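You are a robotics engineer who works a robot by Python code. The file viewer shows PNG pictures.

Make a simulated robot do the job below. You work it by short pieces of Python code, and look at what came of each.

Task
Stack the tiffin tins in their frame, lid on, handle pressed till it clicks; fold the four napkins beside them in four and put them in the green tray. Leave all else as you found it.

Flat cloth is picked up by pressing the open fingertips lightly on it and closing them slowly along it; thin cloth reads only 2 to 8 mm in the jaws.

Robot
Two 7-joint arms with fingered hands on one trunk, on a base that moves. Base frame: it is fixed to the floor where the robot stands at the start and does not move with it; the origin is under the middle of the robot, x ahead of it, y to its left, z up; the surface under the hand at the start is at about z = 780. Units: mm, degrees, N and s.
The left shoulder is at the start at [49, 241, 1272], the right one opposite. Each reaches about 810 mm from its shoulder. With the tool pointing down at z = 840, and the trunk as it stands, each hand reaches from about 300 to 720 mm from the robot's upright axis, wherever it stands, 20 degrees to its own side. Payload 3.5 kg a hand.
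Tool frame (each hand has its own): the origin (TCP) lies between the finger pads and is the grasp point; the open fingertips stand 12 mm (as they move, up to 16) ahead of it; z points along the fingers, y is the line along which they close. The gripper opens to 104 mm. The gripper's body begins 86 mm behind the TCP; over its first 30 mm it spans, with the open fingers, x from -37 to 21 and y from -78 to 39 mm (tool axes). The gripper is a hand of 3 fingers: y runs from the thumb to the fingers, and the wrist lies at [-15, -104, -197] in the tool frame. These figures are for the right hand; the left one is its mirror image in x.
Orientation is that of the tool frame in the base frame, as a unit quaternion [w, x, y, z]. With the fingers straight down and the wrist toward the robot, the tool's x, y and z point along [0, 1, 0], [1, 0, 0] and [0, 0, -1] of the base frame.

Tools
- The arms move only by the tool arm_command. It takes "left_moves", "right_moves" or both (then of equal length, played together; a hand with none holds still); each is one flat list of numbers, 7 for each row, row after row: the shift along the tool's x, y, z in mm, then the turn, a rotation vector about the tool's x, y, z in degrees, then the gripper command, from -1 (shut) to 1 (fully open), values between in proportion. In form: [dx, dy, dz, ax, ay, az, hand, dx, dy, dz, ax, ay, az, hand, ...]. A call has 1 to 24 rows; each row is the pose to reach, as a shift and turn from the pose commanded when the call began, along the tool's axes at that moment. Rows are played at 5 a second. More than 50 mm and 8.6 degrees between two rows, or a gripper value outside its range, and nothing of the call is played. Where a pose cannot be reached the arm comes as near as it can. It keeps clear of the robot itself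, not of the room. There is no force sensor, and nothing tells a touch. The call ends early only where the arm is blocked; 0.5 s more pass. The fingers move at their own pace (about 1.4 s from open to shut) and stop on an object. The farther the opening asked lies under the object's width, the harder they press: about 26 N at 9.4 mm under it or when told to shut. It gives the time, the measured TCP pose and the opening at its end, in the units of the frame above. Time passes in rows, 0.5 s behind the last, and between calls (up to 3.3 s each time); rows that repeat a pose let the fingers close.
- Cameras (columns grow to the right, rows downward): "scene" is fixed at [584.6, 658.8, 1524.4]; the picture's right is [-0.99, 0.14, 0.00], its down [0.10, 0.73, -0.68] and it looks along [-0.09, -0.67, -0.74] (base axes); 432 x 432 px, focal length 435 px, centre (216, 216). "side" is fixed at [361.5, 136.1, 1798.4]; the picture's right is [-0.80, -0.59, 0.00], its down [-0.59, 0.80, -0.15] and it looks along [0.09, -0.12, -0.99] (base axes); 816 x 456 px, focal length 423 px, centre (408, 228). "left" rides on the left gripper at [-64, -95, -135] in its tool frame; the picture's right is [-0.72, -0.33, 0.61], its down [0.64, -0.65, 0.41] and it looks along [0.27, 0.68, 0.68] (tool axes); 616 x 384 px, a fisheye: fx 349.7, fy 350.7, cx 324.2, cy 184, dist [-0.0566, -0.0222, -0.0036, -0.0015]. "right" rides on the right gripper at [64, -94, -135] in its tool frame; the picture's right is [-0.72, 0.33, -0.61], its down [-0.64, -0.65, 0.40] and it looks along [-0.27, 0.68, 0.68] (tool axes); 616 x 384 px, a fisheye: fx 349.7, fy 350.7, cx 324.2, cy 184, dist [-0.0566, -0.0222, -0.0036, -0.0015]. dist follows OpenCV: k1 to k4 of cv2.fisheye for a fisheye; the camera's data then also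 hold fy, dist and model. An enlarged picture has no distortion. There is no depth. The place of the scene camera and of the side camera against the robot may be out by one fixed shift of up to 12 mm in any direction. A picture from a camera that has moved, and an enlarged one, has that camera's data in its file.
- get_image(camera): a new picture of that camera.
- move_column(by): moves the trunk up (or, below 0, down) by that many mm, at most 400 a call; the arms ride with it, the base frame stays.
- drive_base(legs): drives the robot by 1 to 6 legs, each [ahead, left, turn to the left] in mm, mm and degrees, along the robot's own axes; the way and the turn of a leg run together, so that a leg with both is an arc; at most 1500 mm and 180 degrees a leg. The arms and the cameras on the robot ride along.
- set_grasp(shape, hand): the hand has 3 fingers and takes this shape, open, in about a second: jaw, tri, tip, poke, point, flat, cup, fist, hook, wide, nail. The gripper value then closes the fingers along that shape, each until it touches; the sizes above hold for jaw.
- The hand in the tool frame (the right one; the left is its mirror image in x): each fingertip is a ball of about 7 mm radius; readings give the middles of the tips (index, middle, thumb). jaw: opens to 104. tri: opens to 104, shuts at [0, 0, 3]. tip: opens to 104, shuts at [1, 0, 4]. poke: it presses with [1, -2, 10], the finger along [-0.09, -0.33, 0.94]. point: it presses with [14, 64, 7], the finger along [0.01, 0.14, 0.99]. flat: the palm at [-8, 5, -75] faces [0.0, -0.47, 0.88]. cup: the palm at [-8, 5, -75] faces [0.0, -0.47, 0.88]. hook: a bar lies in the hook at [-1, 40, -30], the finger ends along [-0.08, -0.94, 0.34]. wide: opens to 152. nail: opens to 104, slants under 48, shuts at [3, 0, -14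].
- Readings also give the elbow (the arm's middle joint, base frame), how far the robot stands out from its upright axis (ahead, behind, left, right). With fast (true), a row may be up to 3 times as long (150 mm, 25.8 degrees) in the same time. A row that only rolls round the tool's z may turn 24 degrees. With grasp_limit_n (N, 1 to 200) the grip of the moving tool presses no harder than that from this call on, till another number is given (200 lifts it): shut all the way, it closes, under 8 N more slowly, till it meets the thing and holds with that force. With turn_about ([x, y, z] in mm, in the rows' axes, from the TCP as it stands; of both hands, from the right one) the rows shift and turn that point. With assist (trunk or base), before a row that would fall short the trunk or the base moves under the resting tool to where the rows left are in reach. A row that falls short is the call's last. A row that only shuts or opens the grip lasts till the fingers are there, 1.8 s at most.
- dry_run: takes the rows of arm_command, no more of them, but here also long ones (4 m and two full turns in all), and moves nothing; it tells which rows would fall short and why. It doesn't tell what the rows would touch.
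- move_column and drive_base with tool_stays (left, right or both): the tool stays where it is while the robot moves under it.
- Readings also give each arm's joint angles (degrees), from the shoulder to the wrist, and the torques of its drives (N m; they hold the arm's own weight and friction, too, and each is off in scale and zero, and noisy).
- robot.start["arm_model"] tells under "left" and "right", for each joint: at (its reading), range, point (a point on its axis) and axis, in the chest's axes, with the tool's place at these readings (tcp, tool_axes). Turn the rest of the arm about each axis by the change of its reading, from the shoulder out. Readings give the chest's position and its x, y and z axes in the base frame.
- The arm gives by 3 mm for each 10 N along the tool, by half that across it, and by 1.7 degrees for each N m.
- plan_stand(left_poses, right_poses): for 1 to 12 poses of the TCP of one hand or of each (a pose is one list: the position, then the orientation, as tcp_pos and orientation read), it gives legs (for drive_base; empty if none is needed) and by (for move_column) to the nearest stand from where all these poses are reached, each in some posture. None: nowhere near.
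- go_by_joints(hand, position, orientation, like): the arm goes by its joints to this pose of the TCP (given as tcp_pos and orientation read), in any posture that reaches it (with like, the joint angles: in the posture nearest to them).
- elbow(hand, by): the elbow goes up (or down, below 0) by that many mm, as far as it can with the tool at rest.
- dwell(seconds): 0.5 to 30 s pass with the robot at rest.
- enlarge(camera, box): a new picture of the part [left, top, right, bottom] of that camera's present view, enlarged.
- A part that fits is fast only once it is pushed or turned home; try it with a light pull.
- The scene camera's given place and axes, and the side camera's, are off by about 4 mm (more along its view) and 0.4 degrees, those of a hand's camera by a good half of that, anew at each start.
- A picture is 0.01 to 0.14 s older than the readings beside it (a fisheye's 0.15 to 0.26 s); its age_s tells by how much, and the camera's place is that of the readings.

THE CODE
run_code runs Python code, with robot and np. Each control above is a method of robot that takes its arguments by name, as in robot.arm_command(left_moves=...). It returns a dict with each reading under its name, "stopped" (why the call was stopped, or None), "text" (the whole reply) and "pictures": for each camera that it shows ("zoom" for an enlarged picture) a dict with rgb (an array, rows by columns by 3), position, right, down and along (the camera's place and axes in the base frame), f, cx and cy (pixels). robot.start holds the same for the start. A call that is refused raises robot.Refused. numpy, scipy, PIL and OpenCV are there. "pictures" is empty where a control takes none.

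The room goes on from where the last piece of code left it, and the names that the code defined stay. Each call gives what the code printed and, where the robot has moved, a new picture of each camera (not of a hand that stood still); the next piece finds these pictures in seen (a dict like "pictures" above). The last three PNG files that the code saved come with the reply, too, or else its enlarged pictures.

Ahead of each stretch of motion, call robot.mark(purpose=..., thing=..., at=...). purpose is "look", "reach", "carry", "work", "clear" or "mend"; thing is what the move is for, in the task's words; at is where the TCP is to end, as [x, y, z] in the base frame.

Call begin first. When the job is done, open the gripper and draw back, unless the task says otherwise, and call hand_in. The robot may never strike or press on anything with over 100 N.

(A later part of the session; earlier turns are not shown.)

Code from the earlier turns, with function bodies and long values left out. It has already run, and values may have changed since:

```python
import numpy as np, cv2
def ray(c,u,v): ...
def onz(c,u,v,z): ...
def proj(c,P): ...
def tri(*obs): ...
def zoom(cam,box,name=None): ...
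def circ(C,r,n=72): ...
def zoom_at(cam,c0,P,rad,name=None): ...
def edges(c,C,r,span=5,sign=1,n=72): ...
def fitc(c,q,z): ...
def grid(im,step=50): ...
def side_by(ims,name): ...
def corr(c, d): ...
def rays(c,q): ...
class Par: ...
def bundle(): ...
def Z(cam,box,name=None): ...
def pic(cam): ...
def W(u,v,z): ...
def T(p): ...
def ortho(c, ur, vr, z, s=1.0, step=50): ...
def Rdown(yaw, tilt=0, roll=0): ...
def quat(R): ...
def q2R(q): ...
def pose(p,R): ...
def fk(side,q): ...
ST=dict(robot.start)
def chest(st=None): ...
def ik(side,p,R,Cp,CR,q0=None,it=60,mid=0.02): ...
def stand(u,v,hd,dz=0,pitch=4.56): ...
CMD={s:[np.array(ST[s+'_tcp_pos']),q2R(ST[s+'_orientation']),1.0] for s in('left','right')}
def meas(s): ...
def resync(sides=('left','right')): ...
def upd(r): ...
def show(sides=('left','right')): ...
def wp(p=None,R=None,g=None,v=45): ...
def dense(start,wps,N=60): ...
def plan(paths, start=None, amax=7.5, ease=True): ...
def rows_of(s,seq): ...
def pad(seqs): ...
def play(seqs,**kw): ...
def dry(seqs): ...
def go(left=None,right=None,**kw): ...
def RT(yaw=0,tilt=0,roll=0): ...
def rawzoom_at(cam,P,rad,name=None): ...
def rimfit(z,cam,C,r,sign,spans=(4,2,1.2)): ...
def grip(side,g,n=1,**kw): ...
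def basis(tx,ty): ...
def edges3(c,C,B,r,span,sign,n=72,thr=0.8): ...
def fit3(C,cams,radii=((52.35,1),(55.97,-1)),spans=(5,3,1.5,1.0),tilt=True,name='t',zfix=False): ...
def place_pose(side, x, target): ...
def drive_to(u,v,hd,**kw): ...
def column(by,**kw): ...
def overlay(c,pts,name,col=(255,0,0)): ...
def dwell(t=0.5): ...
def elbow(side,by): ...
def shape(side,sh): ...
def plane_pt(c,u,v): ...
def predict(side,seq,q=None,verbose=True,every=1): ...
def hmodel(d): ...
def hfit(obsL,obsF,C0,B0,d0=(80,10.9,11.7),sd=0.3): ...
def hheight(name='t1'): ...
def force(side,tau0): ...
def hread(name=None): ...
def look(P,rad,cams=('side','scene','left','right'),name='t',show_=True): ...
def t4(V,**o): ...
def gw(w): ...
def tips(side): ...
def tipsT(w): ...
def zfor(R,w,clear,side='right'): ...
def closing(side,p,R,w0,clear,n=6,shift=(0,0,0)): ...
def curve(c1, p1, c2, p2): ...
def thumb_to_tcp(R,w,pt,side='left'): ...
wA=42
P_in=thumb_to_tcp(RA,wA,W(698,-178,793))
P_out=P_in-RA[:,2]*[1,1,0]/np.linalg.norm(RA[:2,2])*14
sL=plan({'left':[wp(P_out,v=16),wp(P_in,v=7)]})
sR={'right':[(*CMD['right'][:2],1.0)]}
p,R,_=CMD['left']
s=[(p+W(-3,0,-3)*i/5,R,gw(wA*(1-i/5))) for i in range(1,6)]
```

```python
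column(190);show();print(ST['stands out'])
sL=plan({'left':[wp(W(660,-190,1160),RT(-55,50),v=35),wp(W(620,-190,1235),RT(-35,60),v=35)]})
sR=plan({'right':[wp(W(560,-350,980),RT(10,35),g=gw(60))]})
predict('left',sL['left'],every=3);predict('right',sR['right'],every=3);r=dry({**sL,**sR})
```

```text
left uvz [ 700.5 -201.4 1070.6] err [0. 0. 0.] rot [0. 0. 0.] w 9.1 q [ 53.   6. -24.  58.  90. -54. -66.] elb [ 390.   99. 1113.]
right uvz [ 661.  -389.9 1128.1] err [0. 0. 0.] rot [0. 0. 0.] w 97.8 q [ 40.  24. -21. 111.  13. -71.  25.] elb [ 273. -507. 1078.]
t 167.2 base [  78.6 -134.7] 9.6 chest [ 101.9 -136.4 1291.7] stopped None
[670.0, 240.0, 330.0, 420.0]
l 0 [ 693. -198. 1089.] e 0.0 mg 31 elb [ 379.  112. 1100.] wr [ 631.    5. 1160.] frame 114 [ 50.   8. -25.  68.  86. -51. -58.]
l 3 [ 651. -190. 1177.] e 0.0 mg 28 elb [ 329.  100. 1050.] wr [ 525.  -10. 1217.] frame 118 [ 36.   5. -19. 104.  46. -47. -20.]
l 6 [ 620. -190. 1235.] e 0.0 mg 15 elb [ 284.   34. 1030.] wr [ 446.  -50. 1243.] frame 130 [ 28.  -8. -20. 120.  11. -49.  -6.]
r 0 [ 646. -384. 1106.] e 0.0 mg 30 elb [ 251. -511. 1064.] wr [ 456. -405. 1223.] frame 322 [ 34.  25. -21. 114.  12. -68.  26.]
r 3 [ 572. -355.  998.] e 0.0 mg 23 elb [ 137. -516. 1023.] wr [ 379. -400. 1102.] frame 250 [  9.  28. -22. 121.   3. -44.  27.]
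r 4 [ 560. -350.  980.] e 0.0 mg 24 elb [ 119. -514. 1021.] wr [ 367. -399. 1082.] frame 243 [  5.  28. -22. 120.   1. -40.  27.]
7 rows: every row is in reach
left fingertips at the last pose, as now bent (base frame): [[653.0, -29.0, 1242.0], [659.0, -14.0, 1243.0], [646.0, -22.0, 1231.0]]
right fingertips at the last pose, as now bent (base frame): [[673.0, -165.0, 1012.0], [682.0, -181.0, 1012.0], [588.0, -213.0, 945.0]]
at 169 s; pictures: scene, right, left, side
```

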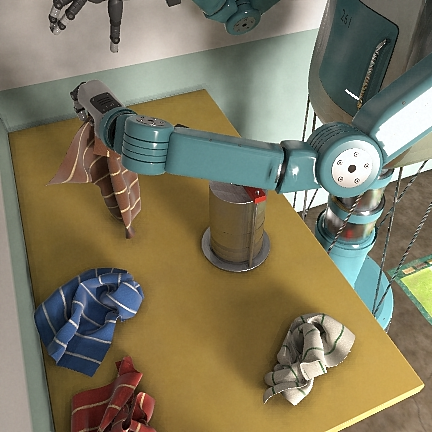

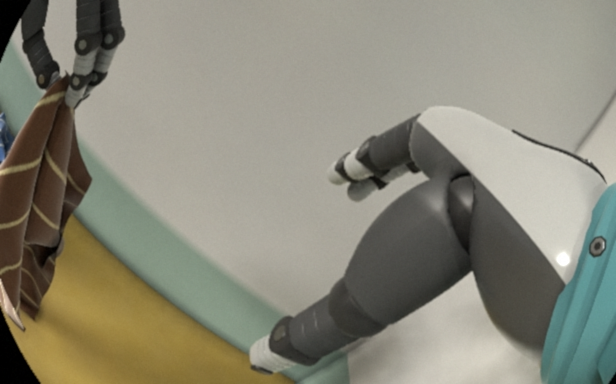

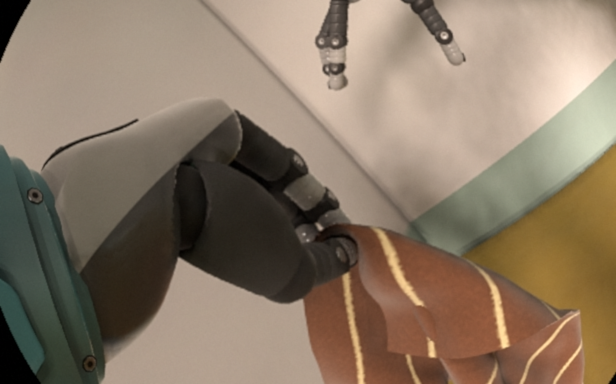

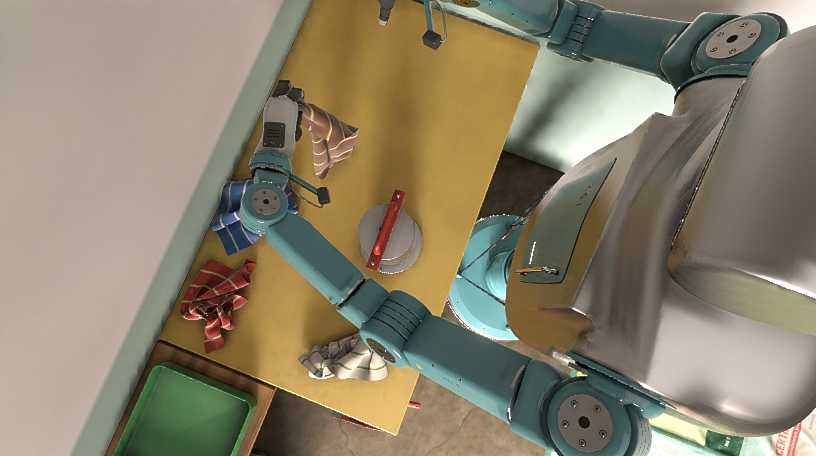

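```python
play({**sL,**sR});show()
elbow('right',-40);show(['right']);print(ST['stands out'])
V=look(W(620,-190,1030),230)
```

```text
left uvz [ 619.6 -190.  1236.7] err [-0.4  0.   1.7] rot [0.2 0.1 0.1] w 9.0 q [ 34.   5. -29. 120.   5. -47.  15.] elb [ 319.   96. 1043.]
right uvz [ 558.7 -350.4  981.8] err [-1.3 -0.4  1.8] rot [0.1 0.1 0.2] w 59.4 q [  5.  29. -21. 120.   2. -40.  26.] elb [ 119. -515. 1021.]
t 174.9 base [  78.6 -134.7] 9.6 chest [ 101.4 -136.4 1291.7] stopped None
right uvz [ 558.8 -351.1  981.8] err [-1.2 -1.1  1.8] rot [0.1 0.2 0.2] w 59.4 q [  1.  12.  -9. 120.  14. -43.  -1.] elb [ 105. -439.  994.]
t 176.4 base [  78.6 -134.7] 9.6 chest [ 101.5 -136.5 1291.7] stopped None
[570.0, 240.0, 320.0, 360.0]
views ['side', 'scene', 'left', 'right']
at 179 s; pictures: scene, right, left, side, t_f.png, t_h.png
```

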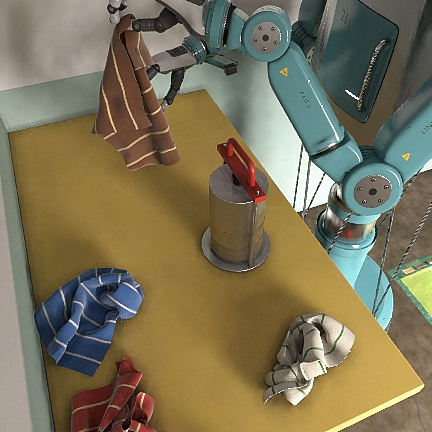

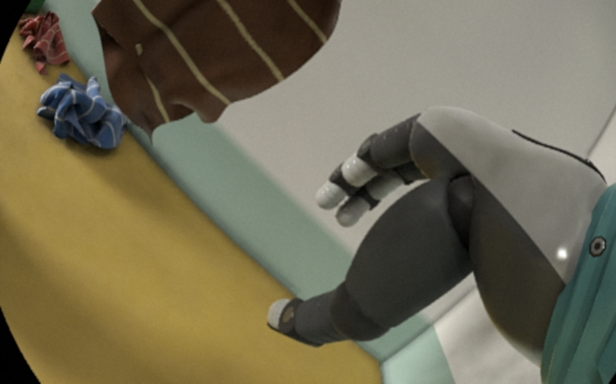

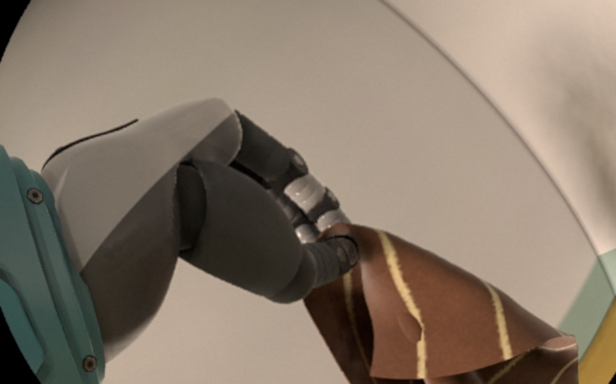

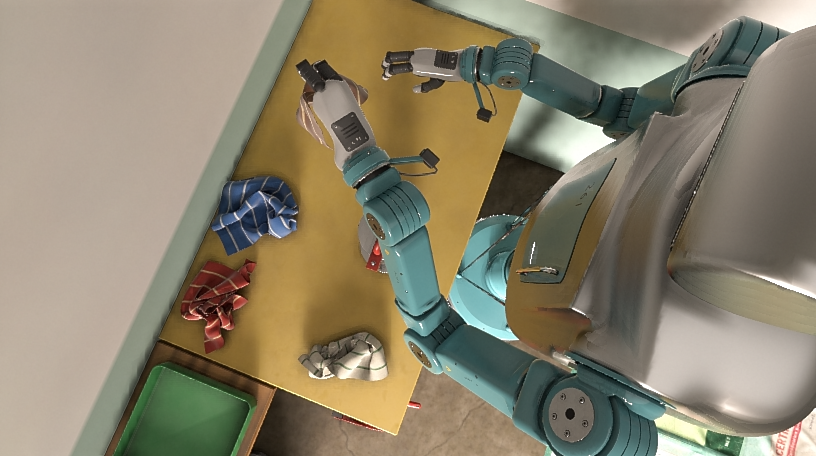

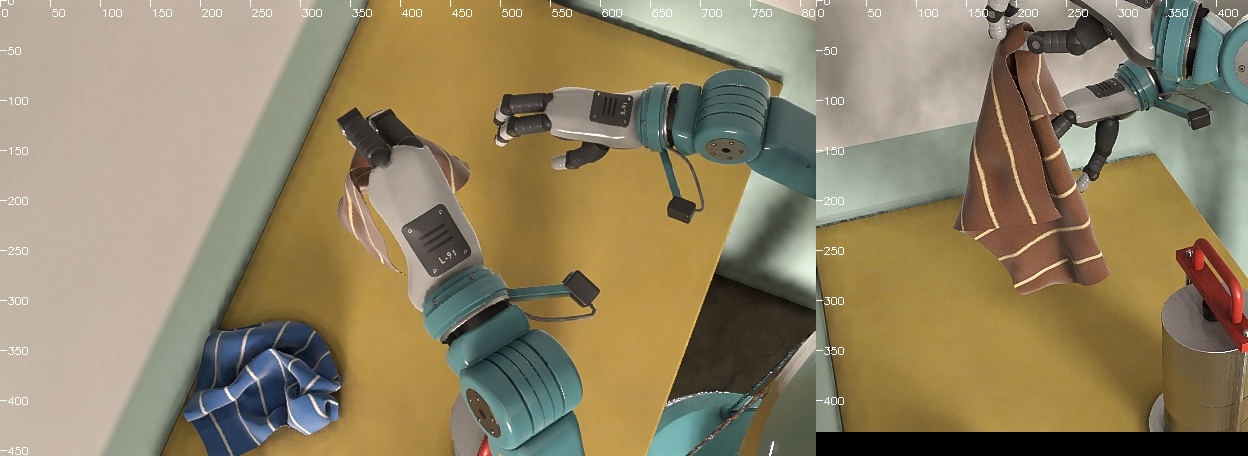

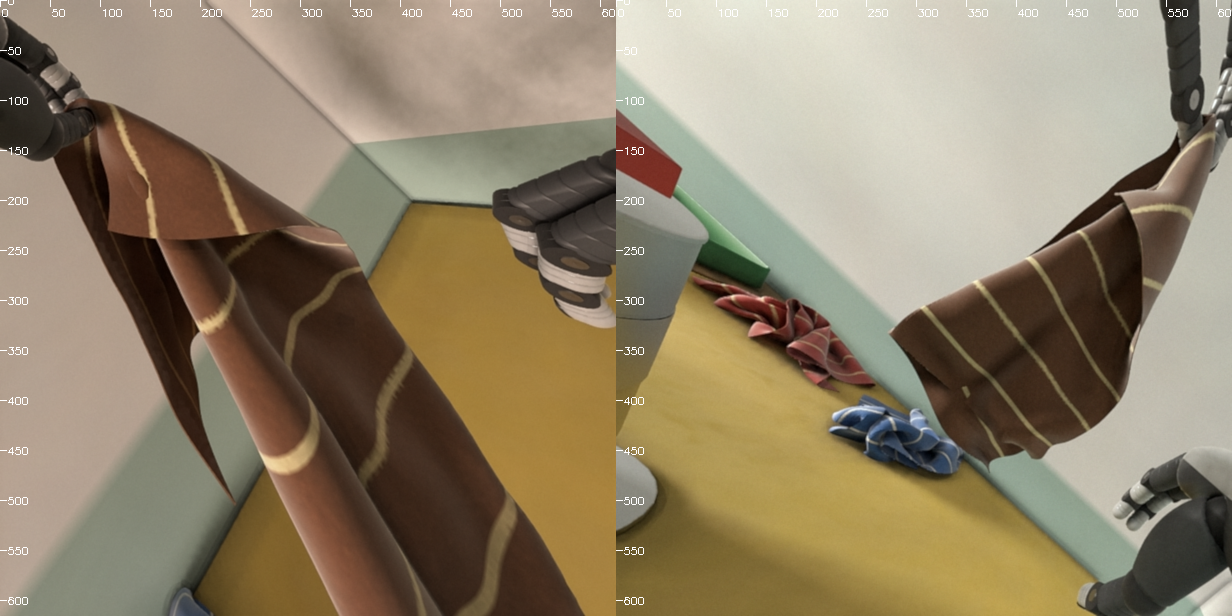

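```python
print('E',t4(V,scene=(243,215),left=(235,500)),t4(V,scene=(243,215),side=(402,274)))
print('b1',t4(V,scene=(293,280),right=(274,333)))
print('b2',t4(V,scene=(206,294),right=(375,462)),t4(V,scene=(206,294),right=(274,333)))
print('A', t4(V,left=(108,232),right=(501,192)))
V2=look(W(620,-190,1000),110,cams=('scene','right','side'))
```

```text
E (array([ 607.7, -145.3, 1072.7]), array([2.3, 2.3])) (array([ 609.7, -141.4, 1077.5]), array([0.5, 0.5]))
b1 (array([ 566. , -134.9,  984.1]), array([0.3, 0.3]))
b2 (array([ 650. , -208.6,  929.7]), array([2.4, 2.4])) (array([ 638. , -105.9,  987.3]), array([36.2, 36.2]))
A (array([ 615.6, -165.1, 1175.2]), array([1.8, 1.8]))
views ['scene', 'right', 'side']
at 179 s; pictures: t_f.png, t_h.png
```

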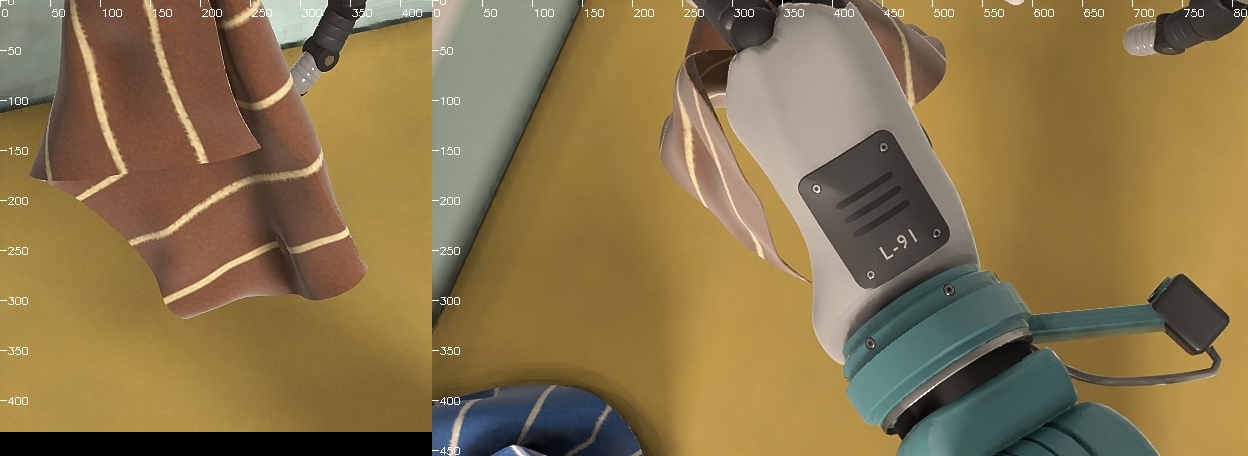

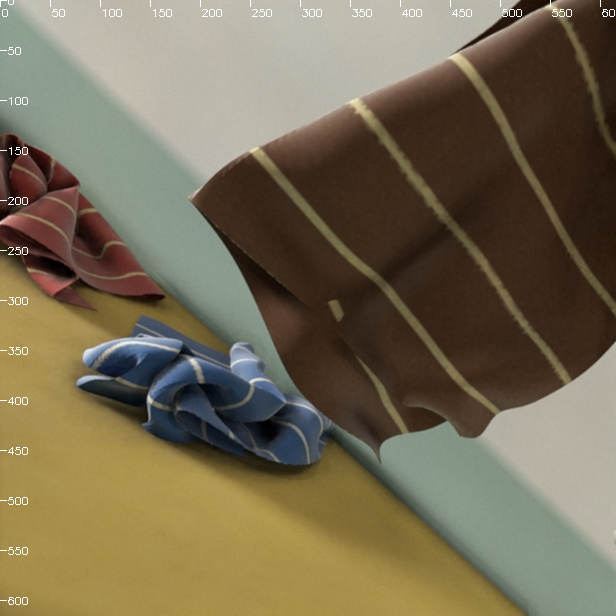

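```python
robot.mark(purpose='carry',thing='brown napkin',at=list(W(500,-350,1235)))
drive_to(-25,-230,4);show();print(ST['stands out'])
pL=meas('left')[0]
V=look(pL-[0,0,160],190)
```

```text
left uvz [ 508.3 -335.9 1236.1] err [0. 0. 0.] rot [0. 0. 0.] w 9.0 q [ 34.   5. -29. 120.   5. -47.  15.] elb [ 236.  -23. 1043.]
right uvz [ 432.  -490.2  981.6] err [0. 0. 0.] rot [0. 0. 0.] w 59.4 q [  1.  12.  -9. 120.  14. -43.  -1.] elb [ -29. -534.  994.]
t 181.1 base [ -27.5 -231.2] 4.3 chest [  -2.7 -232.7 1291.6] stopped None
[570.0, 240.0, 320.0, 360.0]
views ['side', 'scene', 'left', 'right']
at 186 s; pictures: scene, right, left, side, t_f.png, t_h.png
```

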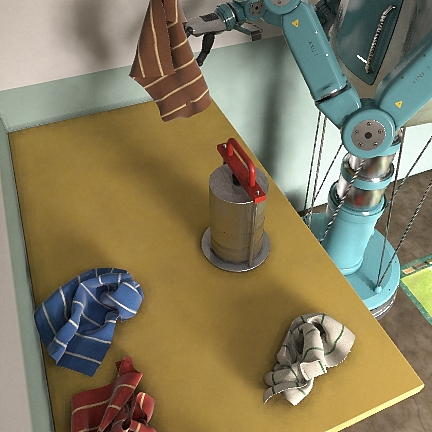

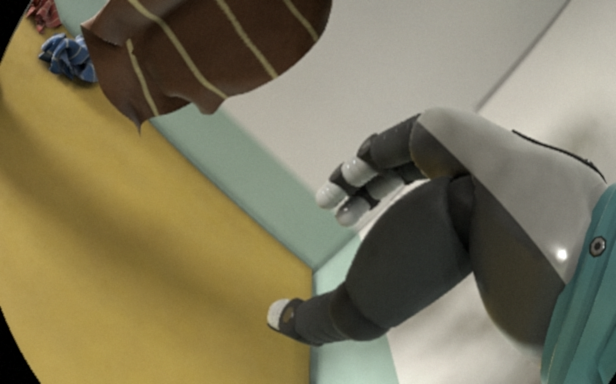

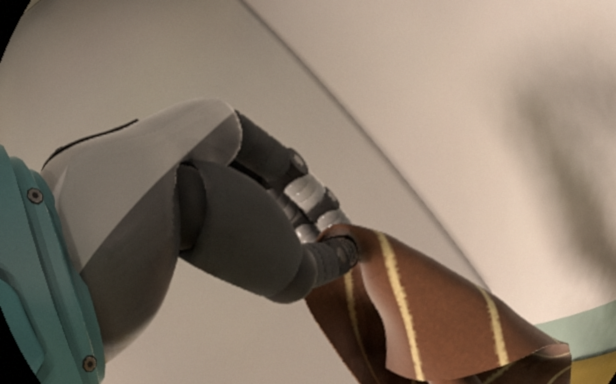

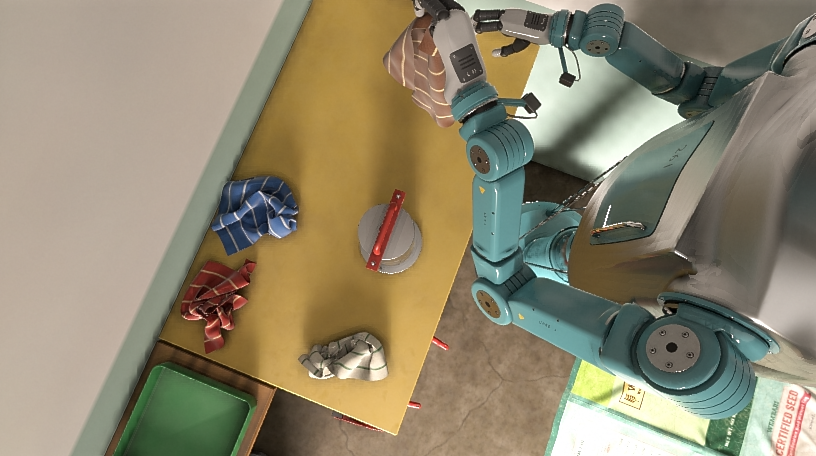

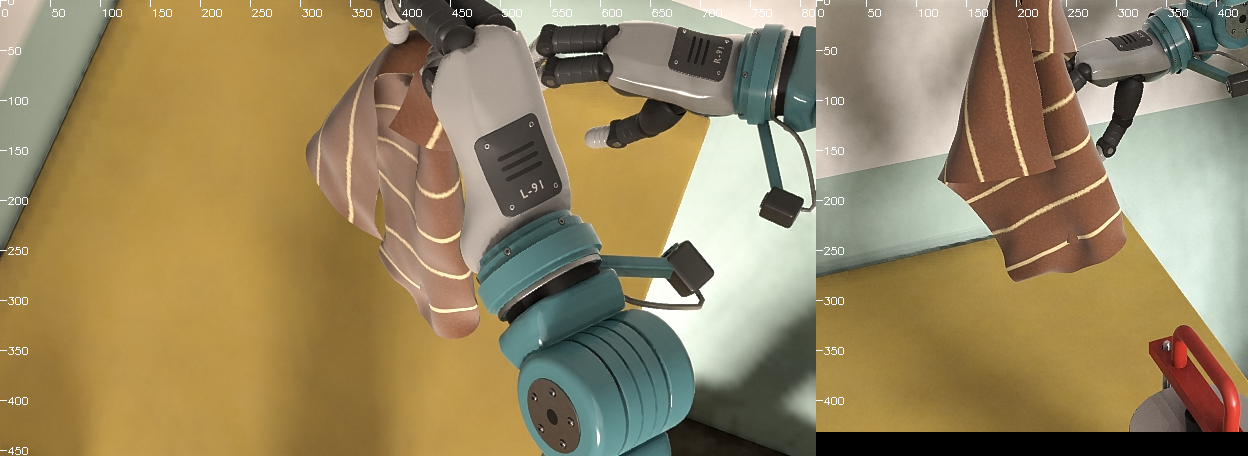

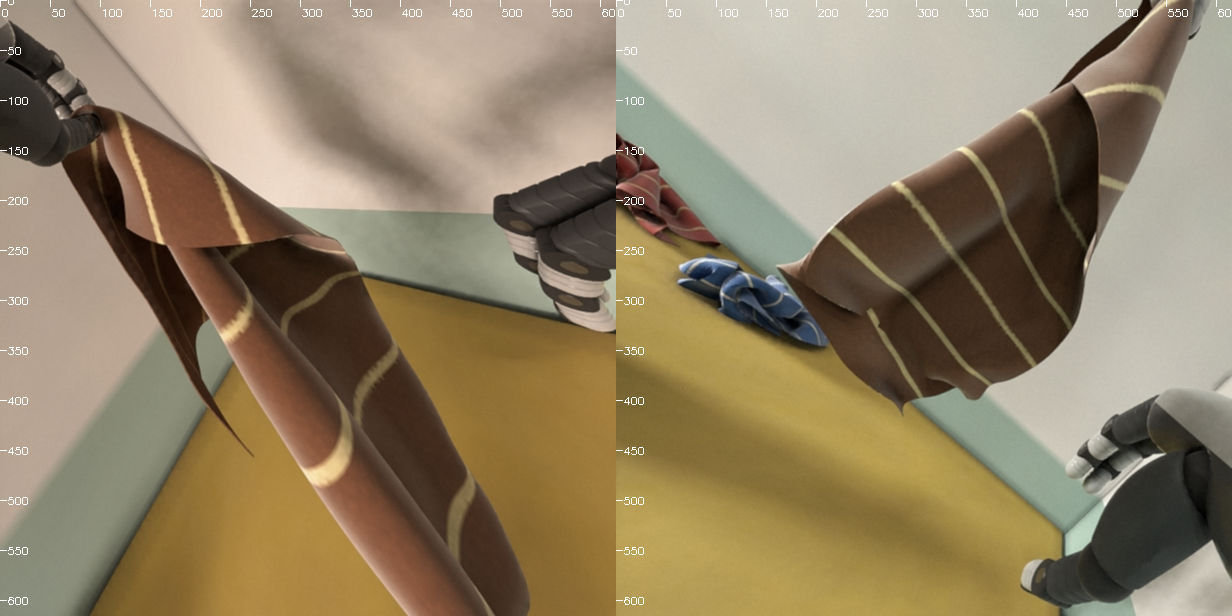

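```python
print('E',t4(V,scene=(238,170),left=(254,457),side=(381,240)))
print('s1',t4(V,scene=(192,175),side=(352,221)),'s2',t4(V,scene=(137,180),side=(319,184)))
print('A',t4(V,left=(126,229),side=(390,127),scene=(215,52)))
print('b2',t4(V,scene=(200,281),right=(287,415)))
V=look(W(505,-290,1085),70,cams=('side','scene','left'))
```

```text
E (array([ 508.4, -301.9, 1068.4]), array([4.2, 4.1, 6.6]))
s1 (array([ 541.3, -305.7, 1070.4]), array([4.1, 4.1])) s2 (array([ 579.8, -331.3, 1058.8]), array([8.5, 8.5]))
A (array([ 515.4, -319.6, 1169.1]), array([0.4, 3.7, 3.9]))
b2 (array([ 531.7, -359.1,  922.7]), array([4.5, 4.5]))
views ['side', 'scene']
at 189 s; pictures: t_f.png
```

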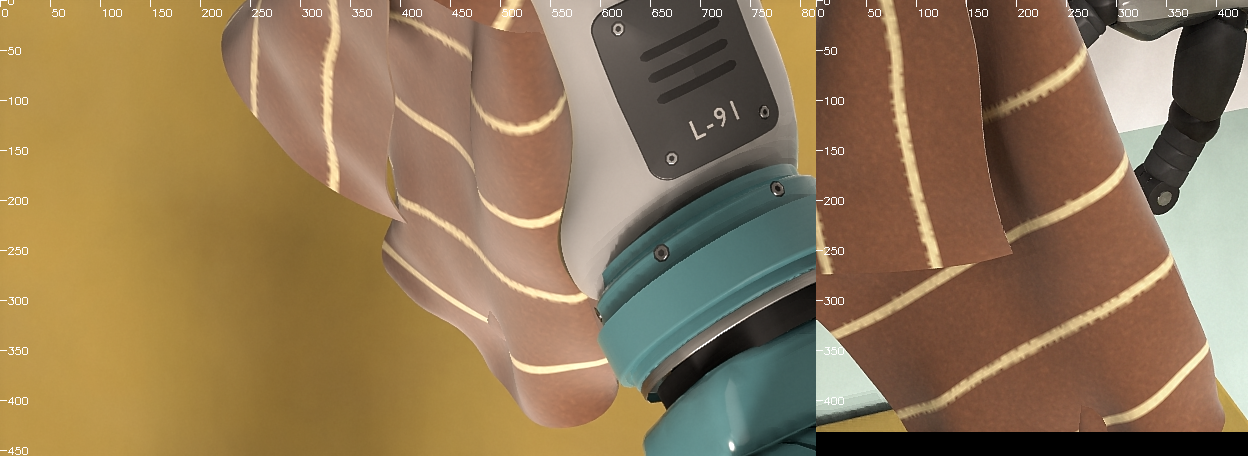

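```python
print('E',t4(V,scene=(196,254),side=(405,222)),'s1',t4(V,scene=(120,268),side=(333,192)))
dwell(3)
V=look(W(510,-310,1075),85,cams=('side','scene','left','right'))
```

```text
E (array([ 510.5, -301.4, 1069.1]), array([0.3, 0.3])) s1 (array([ 537. , -303.5, 1068.2]), array([0.3, 0.3]))
views ['side', 'scene', 'left', 'right']
at 192 s; pictures: scene, side, t_f.png, t_h.png
```

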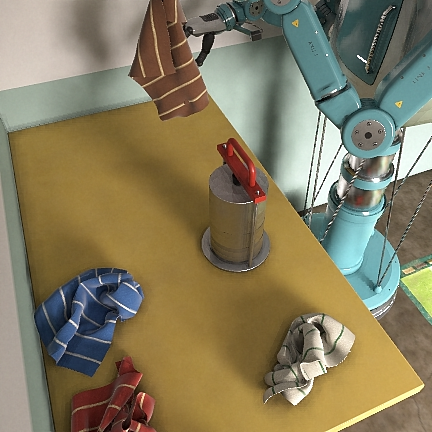

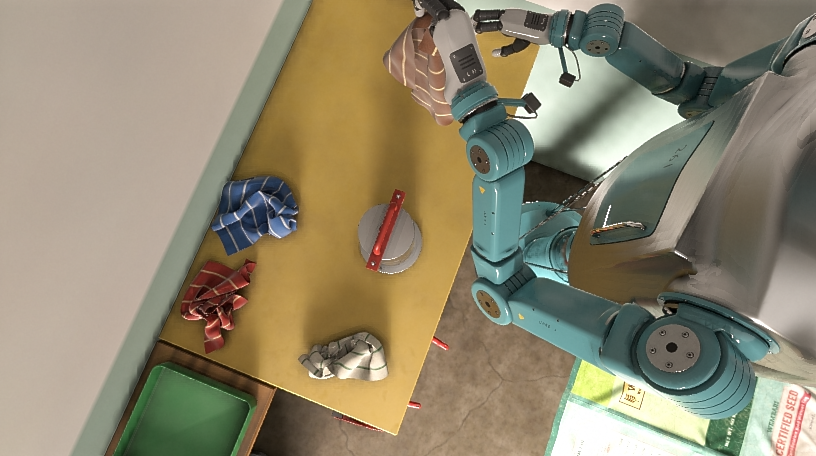

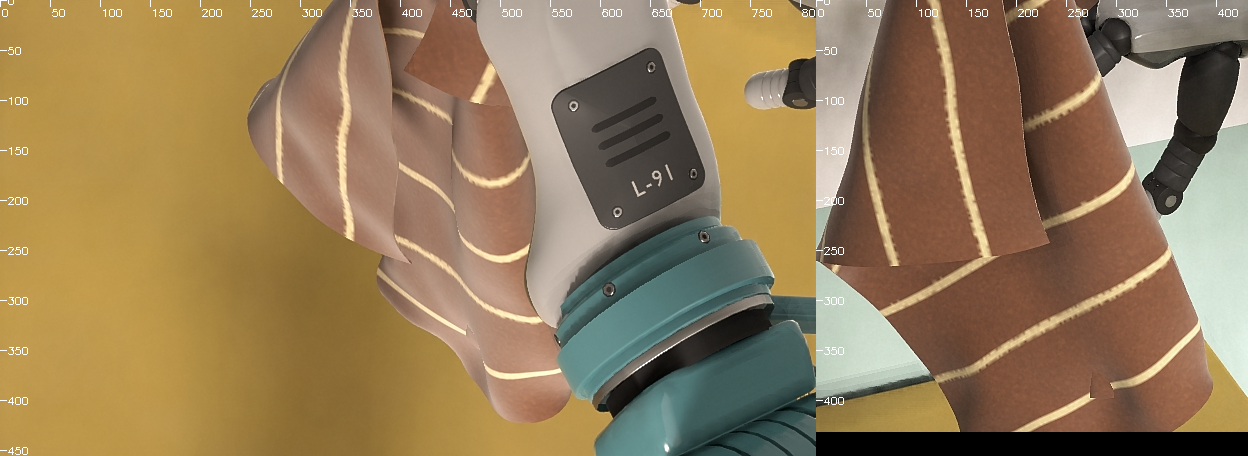

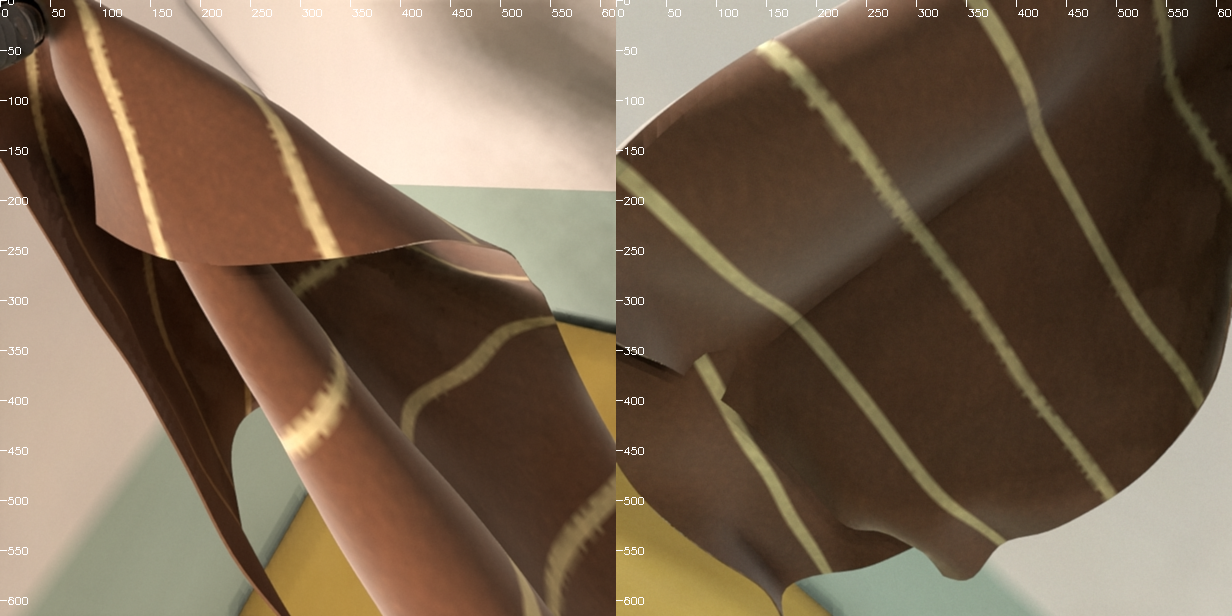

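```python
print('E',t4(V,scene=(233,243),side=(411,264)),'s1',t4(V,scene=(168,257),side=(350,239)),'s2',t4(V,scene=(78,265),side=(280,183)))
for nm,p1,p2 in (('r3',[(460,165),(490,184),(520,168)],[(208,126),(245,108),(282,77)]),('r4',[(462,240),(495,261),(525,250)],[(228,224),(275,205),(316,170)]),('r5',[(400,238),(440,265),(480,305),(520,320),(540,318)],[(122,380),(200,335),(270,295),(330,270),(352,250)])):
    print(nm);curve(V['side'],p1,V['scene'],p2)
V3=look(W(510,-340,960),80,cams=('side','scene','left','right'))
```

```text
E (array([ 506.3, -303.4, 1069.3]), array([0.1, 0.1])) s1 (array([ 533.6, -305.7, 1067.5]), array([0.6, 0.6])) s2 (array([ 568.9, -319.1, 1064.6]), array([0.3, 0.3]))
r3
(460, 165) [ 496.6 -327.3 1111.7] 0.0
(490, 184) [ 481.4 -316.5 1126.3] 0.0
(520, 168) [ 473.8 -328.6 1122.2] 0.1
r4
(462, 240) [ 490.6 -319.  1071.6] 0.1
(495, 261) [ 473.4 -307.7 1087.5] 0.0
(525, 250) [ 464.3 -316.9 1086. ] 0.1
r5
(400, 238) [ 526.1 -346.3  997.7] 0.1
(440, 265) [ 502.3 -331.3 1017.7] 0.2
(480, 305) [ 477.7 -310.5 1039.9] 0.0
(520, 320) [ 459.3 -306.5 1048.2] 0.0
(540, 318) [ 451.7 -308.6 1051.6] 0.0
views ['side', 'scene', 'right']
at 192 s; pictures: t_f.png, t_h.png
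```

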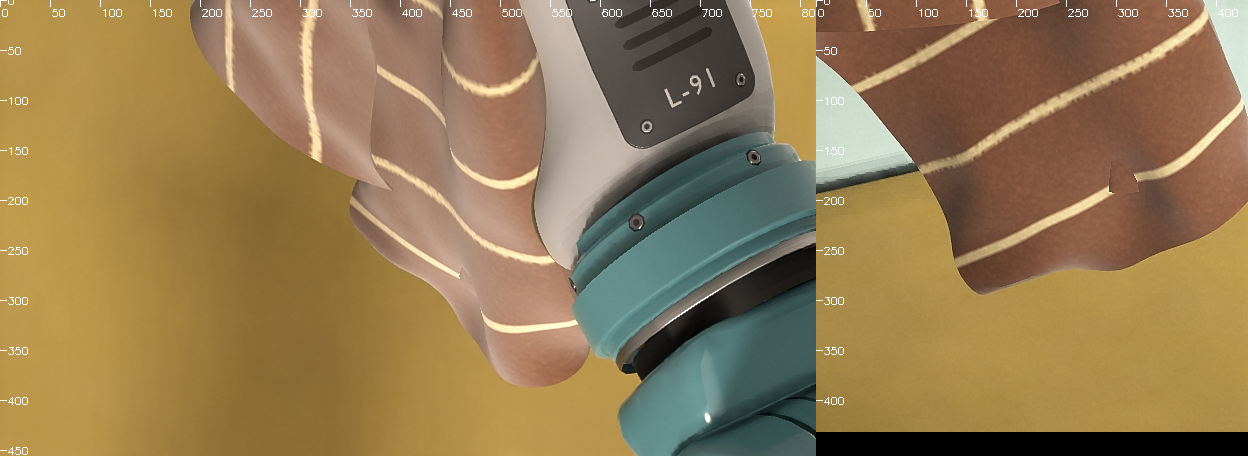

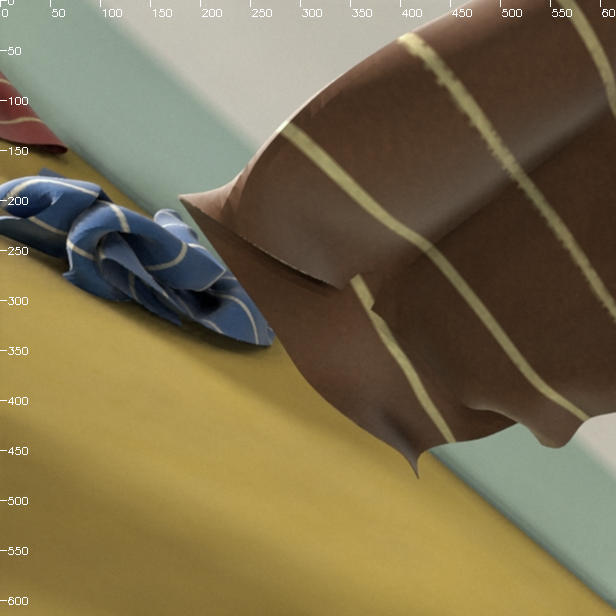

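```python
print('s6',t4(V3,scene=(140,264),right=(452,441),side=(351,198)))
print('tip',t4(V3,scene=(166,294),right=(418,478)))
curve(V3['scene'],[(150,282),(166,294),(200,282),(250,268),(300,270),(350,255),(400,230)],V3['right'],[(452,441),(425,455),(418,478),(405,452),(360,425),(315,390),(280,345),(240,280),(200,220),(180,195)])
print('poke',t4(V3,scene=(305,178),right=(358,283),side=(465,272)))
def RZY(z,y):
    z=W(*z);z/=np.linalg.norm(z);y=W(*y);y=y-z*(y@z);y/=np.linalg.norm(y);return np.stack([np.cross(y,z),y,z],1)
def RHS(yaw,pitch,s=-1):
    # sideways hand: fingers point along yaw (table frame), pitch up; s=-1: fingers on the right, thumb on the left
    a,b=np.radians([yaw,pitch]);return RZY([np.cos(a)*np.cos(b),np.sin(a)*np.cos(b),np.sin(b)],[-s*np.sin(a),s*np.cos(a),0])
for yaw in(-20,0,20,40):
    for pit in(-20,0,20):
        q,e,mg,pts=ik('right',W(528,-350,940),RHS(yaw,pit),*chest(),q0=np.array(ST['right_joint angles'])+[0,0,0,0,0,0,-60]);print(yaw,pit,round(e,1),round(mg),q.round(),T(pts[3]).round(),T(pts[5]).round())
```

```text
s6 (array([ 539.4, -355.1,  939.9]), array([0.2, 0. , 0.2]))
tip (array([ 529. , -357.7,  920.8]), array([0.8, 0.8]))
(150, 282) [ 536.7 -352.7  932.5] 0.1
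(166, 294) [ 530.1 -355.4  923.2] 0.0
(200, 282) [ 517.9 -348.1  930.2] 0.1
(250, 268) [ 499.3 -341.5  935.9] 0.1
(300, 270) [ 484.4 -325.2  941.6] 0.0
(350, 255) [ 470.4 -306.7  956.4] 0.0
(400, 230) [ 455.  -293.5  971.7] 0.0
poke (array([ 482. , -321.5,  983.5]), array([0.5, 2.7, 2.8]))
-20 -20 6.0 0 [ 53. -23. -87.  31. 164.  99.  14.] [ 197. -369. 1116.] [ 379. -193.  997.]
-20 0 26.4 0 [ 47. -23. -90.  25. 149.  97.  29.] [ 179. -365. 1097.] [ 354. -207.  946.]
-20 20 57.1 0 [ 44. -23. -90.  19. 135.  97.  43.] [ 166. -363. 1085.] [ 338. -228.  910.]
0 -20 0.0 2 [ 19. -21. -32.  64.  98.  65. -18.] [  90. -371. 1030.] [ 337. -246.  993.]
0 0 0.0 2 [ 24. -21. -33.  43.  77.  68.  20.] [ 110. -374. 1039.] [ 331. -246.  925.]
0 20 22.1 0 [ 40. -23. -78.  11. 111.  85.  54.] [ 158. -362. 1078.] [ 329. -259.  882.]
20 -20 0.0 8 [ 10. -15. -24.  81. 109.  38. -39.] [  45. -395. 1007.] [ 313. -317.  993.]
20 0 0.0 9 [ 12. -14. -24.  66.  65.  36.  19.] [  53. -403. 1007.] [ 307. -319.  925.]
20 20 0.0 6 [ 29. -17. -29.  25.  44.  65.  65.] [ 131. -399. 1043.] [ 323. -313.  858.]
40 -20 0.0 1 [  7. -22.  -3.  87.   3. -19.  51.] [  37. -369. 1013.] [ 315. -392.  993.]
40 0 0.0 21 [ 13.  -2. -26.  72.  56.  15.  37.] [  48. -466.  997.] [ 310. -397.  925.]
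40 20 0.0 18 [ 24.  -5. -34.  41.  31.  48.  82.] [ 104. -455. 1018.] [ 323. -386.  858.]
at 192 s; pictures: none, as the robot has not moved
```

```python
PP=W(524,-350,939)
for yaw,pit in((0,-12),(8,-12),(8,0)):
    RP=RHS(yaw,pit)
    s=plan({'right':[wp(PP-RP[:,2]*75+W(0,-15,-25),RP,g=gw(45)),wp(PP-RP[:,2]*25+W(0,0,-18),v=20),wp(PP,v=10)]})
    print(yaw,pit);predict('right',s['right'],every=6);dry(s)
```

```text
0 -12
r 0 [ 432. -488.  980.] e 0.0 mg 24 elb [ -35. -518.  991.] wr [ 232. -516. 1076.] frame 370 [ -1.   9.  -7. 120.  12. -40.   1.]
r 6 [ 433. -457.  963.] e 0.0 mg 9 elb [ -62. -387. 1002.] wr [ 214. -435. 1003.] frame 339 [-11. -14.  -5. 111. -30. -12.  54.]
r 12 [ 441. -398.  940.] e 0.0 mg 9 elb [ -16. -412.  994.] wr [ 240. -303.  964.] frame 266 [ -1.  -9. -33.  89. -90. -57. 163.]
r 18 [ 520. -350.  936.] e 6.9 mg 0 elb [  78. -374. 1024.] wr [ 323. -249.  971.] frame 184 [ 17. -20. -32.  63. -90. -63. 172.]
r 19 [ 524. -350.  939.] e 6.4 mg 0 elb [  81. -373. 1026.] wr [ 327. -249.  973.] frame 182 [ 18. -20. -32.  62. -90. -63. 172.]
20 rows: right hand would fall short: row 15, 16, 17, 18, 19, 20 (row 15: the arm would meet the robot's body; short by 21.0 mm and 1.0 degrees; another posture of the arm reaches the last pose; with assist the robot looks for a place from which the rows are in reach)
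right fingertips at the last pose, as now bent (base frame): [[612.0, -235.0, 944.0], [609.0, -236.0, 927.0], [591.0, -163.0, 938.0]]
8 -12
r 0 [ 432. -489.  980.] e 0.0 mg 24 elb [ -34. -521.  991.] wr [ 232. -519. 1076.] frame 372 [ -1.  10.  -7. 120.  13. -40.   1.]
r 6 [ 433. -469.  962.] e 0.0 mg 11 elb [ -60. -404.  997.] wr [ 214. -461. 1007.] frame 351 [-10. -12.  -2. 112.  -4. -16.  33.]
r 12 [ 443. -406.  937.] e 0.0 mg 12 elb [ -36. -412.  993.] wr [ 232. -336.  963.] frame 281 [ -5.  -9. -26.  93. -89. -43. 160.]
r 18 [ 520. -350.  936.] e 0.0 mg 0 elb [  71. -409. 1011.] wr [ 311. -274.  962.] frame 200 [ 17. -12. -38.  68. -83. -58. 172.]
r 19 [ 524. -350.  939.] e 0.0 mg 1 elb [  76. -412. 1012.] wr [ 315. -274.  965.] frame 199 [ 18. -12. -39.  68. -81. -59. 171.]
20 rows: right hand would fall short: row 17, 18, 19, 20 (row 17: the arm would meet the robot's body; short by 18.0 mm and 0.0 degrees; the last pose is in reach with the trunk moved by -50.0 mm; with assist the robot looks for a place from which the rows are in reach)
right fingertips at the last pose, as now bent (base frame): [[617.0, -233.0, 944.0], [614.0, -234.0, 927.0], [585.0, -165.0, 938.0]]
8 0
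r 0 [ 432. -489.  977.] e 0.0 mg 25 elb [ -36. -524.  992.] wr [ 232. -521. 1073.] frame 372 [ -1.  11.  -7. 119.  14. -39.   1.]
r 6 [ 433. -471.  941.] e 0.0 mg 17 elb [ -65. -433.  992.] wr [ 211. -477.  967.] frame 353 [-10.  -6.  -3. 104.  24.  -4.  12.]
r 12 [ 440. -419.  917.] e 0.0 mg 14 elb [ -35. -414.  993.] wr [ 225. -359.  903.] frame 298 [ -5.  -9. -20.  82.  60.  38.  14.]
r 18 [ 513. -351.  929.] e 0.0 mg 14 elb [  91. -426. 1016.] wr [ 303. -275.  914.] frame 205 [ 22.  -9. -49.  56.  91.  66.  17.]
r 20 [ 524. -350.  939.] e 0.0 mg 15 elb [ 103. -430. 1020.] wr [ 314. -274.  924.] frame 200 [ 25.  -8. -52.  56.  95.  67.  16.]
21 rows: right hand would fall short: row 12, 13, 14, 15, 16, 17, 18, 19, 20, 21 (row 12: joint 7 at its end (1 is at the shoulder); short by 11.0 mm and 7.0 degrees; another posture of the arm reaches the last pose; with assist the robot looks for a place from which the rows are in reach)
right fingertips at the last pose, as now bent (base frame): [[616.0, -233.0, 945.0], [616.0, -233.0, 928.0], [585.0, -165.0, 939.0]]
at 192 s; pictures: scene, side
```

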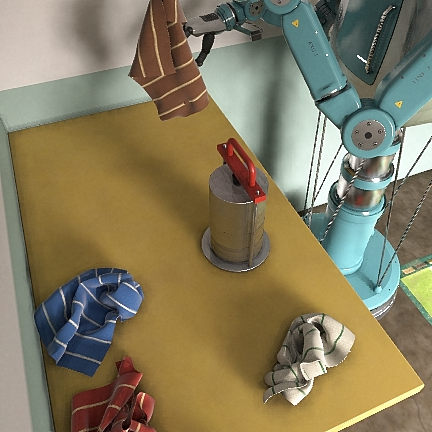

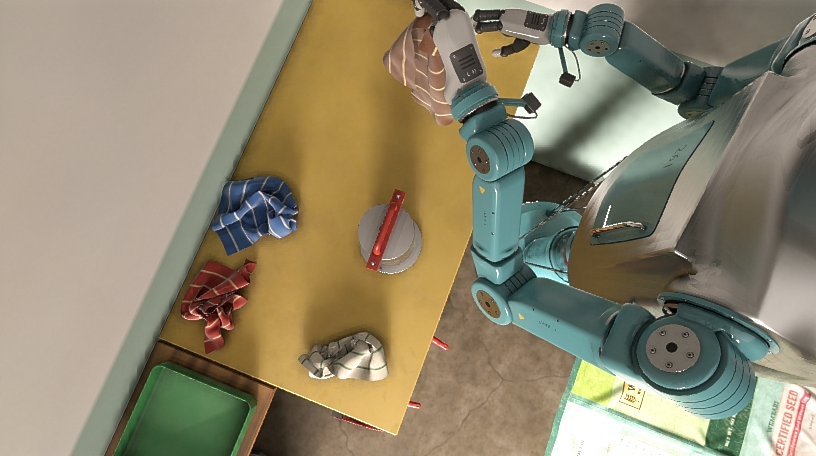

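```python
qL=np.array(ST['left_joint angles'])
for P in (W(508,-336,1236),W(520,-260,1236),W(560,-250,1236)):
  for yaw in(-10,15):
    for tilt in(45,60):
        q,e,mg,pts=ik('left',P,RT(yaw,tilt),*chest(),q0=qL);print(T(P),yaw,tilt,round(e,1),round(mg),q.round(),T(pts[3]).round(),T(pts[5]).round())
pL,RL=meas('left');print(T(RL[:,2]),T(RL[:,1]))
for PP in (W(545,-260,939),W(560,-330,939)):
  for yaw,pit in((20,-15),(35,-15),(35,-30),(50,-15),(35,10)):
    RP=RHS(yaw,pit)
    s=plan({'right':[wp(PP-RP[:,2]*75+W(0,-15,-25),RP,g=gw(45)),wp(PP-RP[:,2]*25+W(0,0,-18),v=20),wp(PP,v=10)]})
    print(T(PP),yaw,pit);predict('right',s['right'],every=30);print(robot.dry_run(right_moves=rows_of('right',s['right'][:24]))['text'][:200].split('\n')[0])
```

```text
[ 508. -336. 1236.] -10 45 0.0 12 [ 45. -11. -41. 112. -33. -86.  32.] [ 254. -113. 1085.] [ 300. -284. 1302.]
[ 508. -336. 1236.] -10 60 0.0 14 [ 35.  -9. -43. 114. -48. -67.  38.] [ 217.  -97. 1048.] [ 291. -282. 1244.]
[ 508. -336. 1236.] 15 45 0.0 6 [  57.  -17.  -52.   92.  -50. -105.   50.] [ 273. -153. 1135.] [ 298. -377. 1302.]
[ 508. -336. 1236.] 15 60 0.0 9 [ 52. -14. -58.  92. -63. -97.  55.] [ 263. -136. 1108.] [ 289. -379. 1244.]
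[ 520. -260. 1236.] -10 45 0.0 15 [ 38.  -8. -29. 124. -27. -83.  19.] [ 236.  -90. 1059.] [ 312. -208. 1302.]
[ 520. -260. 1236.] -10 60 0.0 15 [ 26.  -8. -30. 125. -38. -58.  23.] [ 183.  -81. 1024.] [ 303. -206. 1244.]
[ 520. -260. 1236.] 15 45 0.0 12 [  49.  -11.  -43.  108.  -52. -100.   39.] [ 265. -116. 1097.] [ 310. -301. 1302.]
[ 520. -260. 1236.] 15 60 0.0 14 [ 40.  -9. -46. 108. -66. -86.  45.] [ 236. -100. 1063.] [ 301. -303. 1244.]
[ 560. -250. 1236.] -10 45 0.0 18 [ 42.  -5. -25. 117. -22. -78.  20.] [ 255.  -77. 1069.] [ 352. -198. 1302.]
[ 560. -250. 1236.] -10 60 0.0 17 [ 30.  -6. -25. 119. -33. -55.  23.] [ 206.  -73. 1034.] [ 343. -196. 1244.]
[ 560. -250. 1236.] 15 45 0.0 13 [ 50. -10. -38. 102. -49. -94.  40.] [ 273. -110. 1102.] [ 350. -291. 1302.]
[ 560. -250. 1236.] 15 60 0.0 15 [ 41.  -8. -41. 103. -64. -80.  46.] [ 245.  -97. 1069.] [ 341. -293. 1244.]
[ 0.7 -0.6 -0.5] [ 0.4 -0.3  0.9]
[ 545. -260.  939.] 20 -15
r 0 [ 432. -487.  980.] e 0.0 mg 24 elb [ -33. -520.  991.] wr [ 233. -518. 1078.] frame 369 [ -1.  10.  -8. 120.  13. -41.   1.]
r 18 [ 545. -260.  939.] e 0.0 mg 2 elb [ 110. -397. 1031.] wr [ 327. -228.  975.] frame 128 [ 25. -15. -48.  59. -73. -56. 170.]
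right hand would fall short: row 17, 18, 19 (row 17: the arm would meet the robot's body; short by 10.0 mm and 0.0 degrees; the last pose is in reach with the trunk moved by -50.0 mm; with assist the 
[ 545. -260.  939.] 35 -15
r 0 [ 432. -488.  980.] e 0.0 mg 24 elb [ -31. -526.  992.] wr [ 234. -522. 1079.] frame 371 [ -0.  11.  -7. 120.  15. -42.   1.]
r 18 [ 545. -260.  939.] e 0.0 mg 14 elb [  88. -429. 1014.] wr [ 326. -286.  975.] frame 146 [ 21.  -9. -42.  70. -67. -36. 157.]
every row is in reach
[ 545. -260.  939.] 35 -30
r 0 [ 432. -487.  982.] e 0.0 mg 23 elb [ -30. -521.  991.] wr [ 235. -518. 1083.] frame 369 [ -0.  10.  -8. 121.  13. -43.   1.]
r 16 [ 545. -260.  939.] e 0.0 mg 15 elb [ 107. -434. 1022.] wr [ 339. -277. 1025.] frame 145 [ 25.  -8. -45.  76. -43. -50. 129.]
every row is in reach
[ 545. -260.  939.] 50 -15
r 0 [ 432. -490.  980.] e 0.0 mg 24 elb [ -30. -532.  993.] wr [ 236. -526. 1081.] frame 373 [  0.  12.  -7. 120.  16. -42.   1.]
r 17 [ 545. -260.  939.] e 0.0 mg 11 elb [  73. -419. 1010.] wr [ 340. -342.  975.] frame 155 [ 17. -12. -24.  73. -23. -11.  99.]
every row is in reach
[ 545. -260.  939.] 35 10
r 0 [ 432. -490.  976.] e 0.0 mg 25 elb [ -34. -532.  993.] wr [ 234. -526. 1073.] frame 372 [ -1.  12.  -8. 119.  16. -40.   1.]
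r 21 [ 545. -260.  939.] e 0.0 mg 13 elb [ 140. -424. 1043.] wr [ 328. -284.  890.] frame 148 [ 34. -10. -65.  37.  81.  54.  49.]
every row is in reach
[ 560. -330.  939.] 20 -15
r 0 [ 432. -490.  980.] e 0.0 mg 24 elb [ -33. -524.  992.] wr [ 233. -521. 1078.] frame 373 [ -1.  10.  -7. 120.  14. -41.   1.]
r 18 [ 560. -330.  939.] e 0.0 mg 9 elb [  93. -420. 1018.] wr [ 342. -298.  975.] frame 195 [ 21. -11. -36.  67. -74. -45. 163.]
every row is in reach
[ 560. -330.  939.] 35 -15
r 0 [ 432. -490.  980.] e 0.0 mg 24 elb [ -32. -528.  992.] wr [ 234. -523. 1079.] frame 373 [ -0.  11.  -7. 120.  15. -42.   1.]
r 18 [ 560. -330.  939.] e 0.0 mg 15 elb [  75. -436. 1008.] wr [ 341. -356.  975.] frame 218 [ 17.  -8. -26.  74. -60. -22. 142.]
every row is in reach
[ 560. -330.  939.] 35 -30
r 0 [ 432. -490.  982.] e 0.0 mg 24 elb [ -30. -524.  992.] wr [ 235. -521. 1083.] frame 373 [  0.  10.  -7. 120.  14. -43.   1.]
r 16 [ 560. -330.  939.] e 0.0 mg 15 elb [  89. -438. 1013.] wr [ 354. -347. 1024.] frame 216 [ 21.  -8. -29.  80. -36. -40. 112.]
every row is in reach
[ 560. -330.  939.] 50 -15
r 0 [ 432. -490.  980.] e 0.0 mg 24 elb [ -30. -532.  993.] wr [ 236. -526. 1081.] frame 373 [  0.  12.  -7. 120.  16. -42.   1.]
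r 17 [ 560. -330.  939.] e 0.0 mg 14 elb [  78. -437. 1009.] wr [ 355. -412.  975.] frame 226 [ 18.  -9. -13.  73.  28. -13.  46.]
every row is in reach
[ 560. -330.  939.] 35 10
r 0 [ 432. -490.  976.] e 0.0 mg 25 elb [ -35. -533.  993.] wr [ 234. -527. 1073.] frame 373 [ -1.  12.  -8. 119.  17. -39.   1.]
r 20 [ 560. -330.  939.] e 0.0 mg 17 elb [ 118. -450. 1026.] wr [ 343. -354.  890.] frame 219 [ 28.  -6. -41.  44.  55.  41.  57.]
every row is in reach
at 192 s; pictures: scene, side
```

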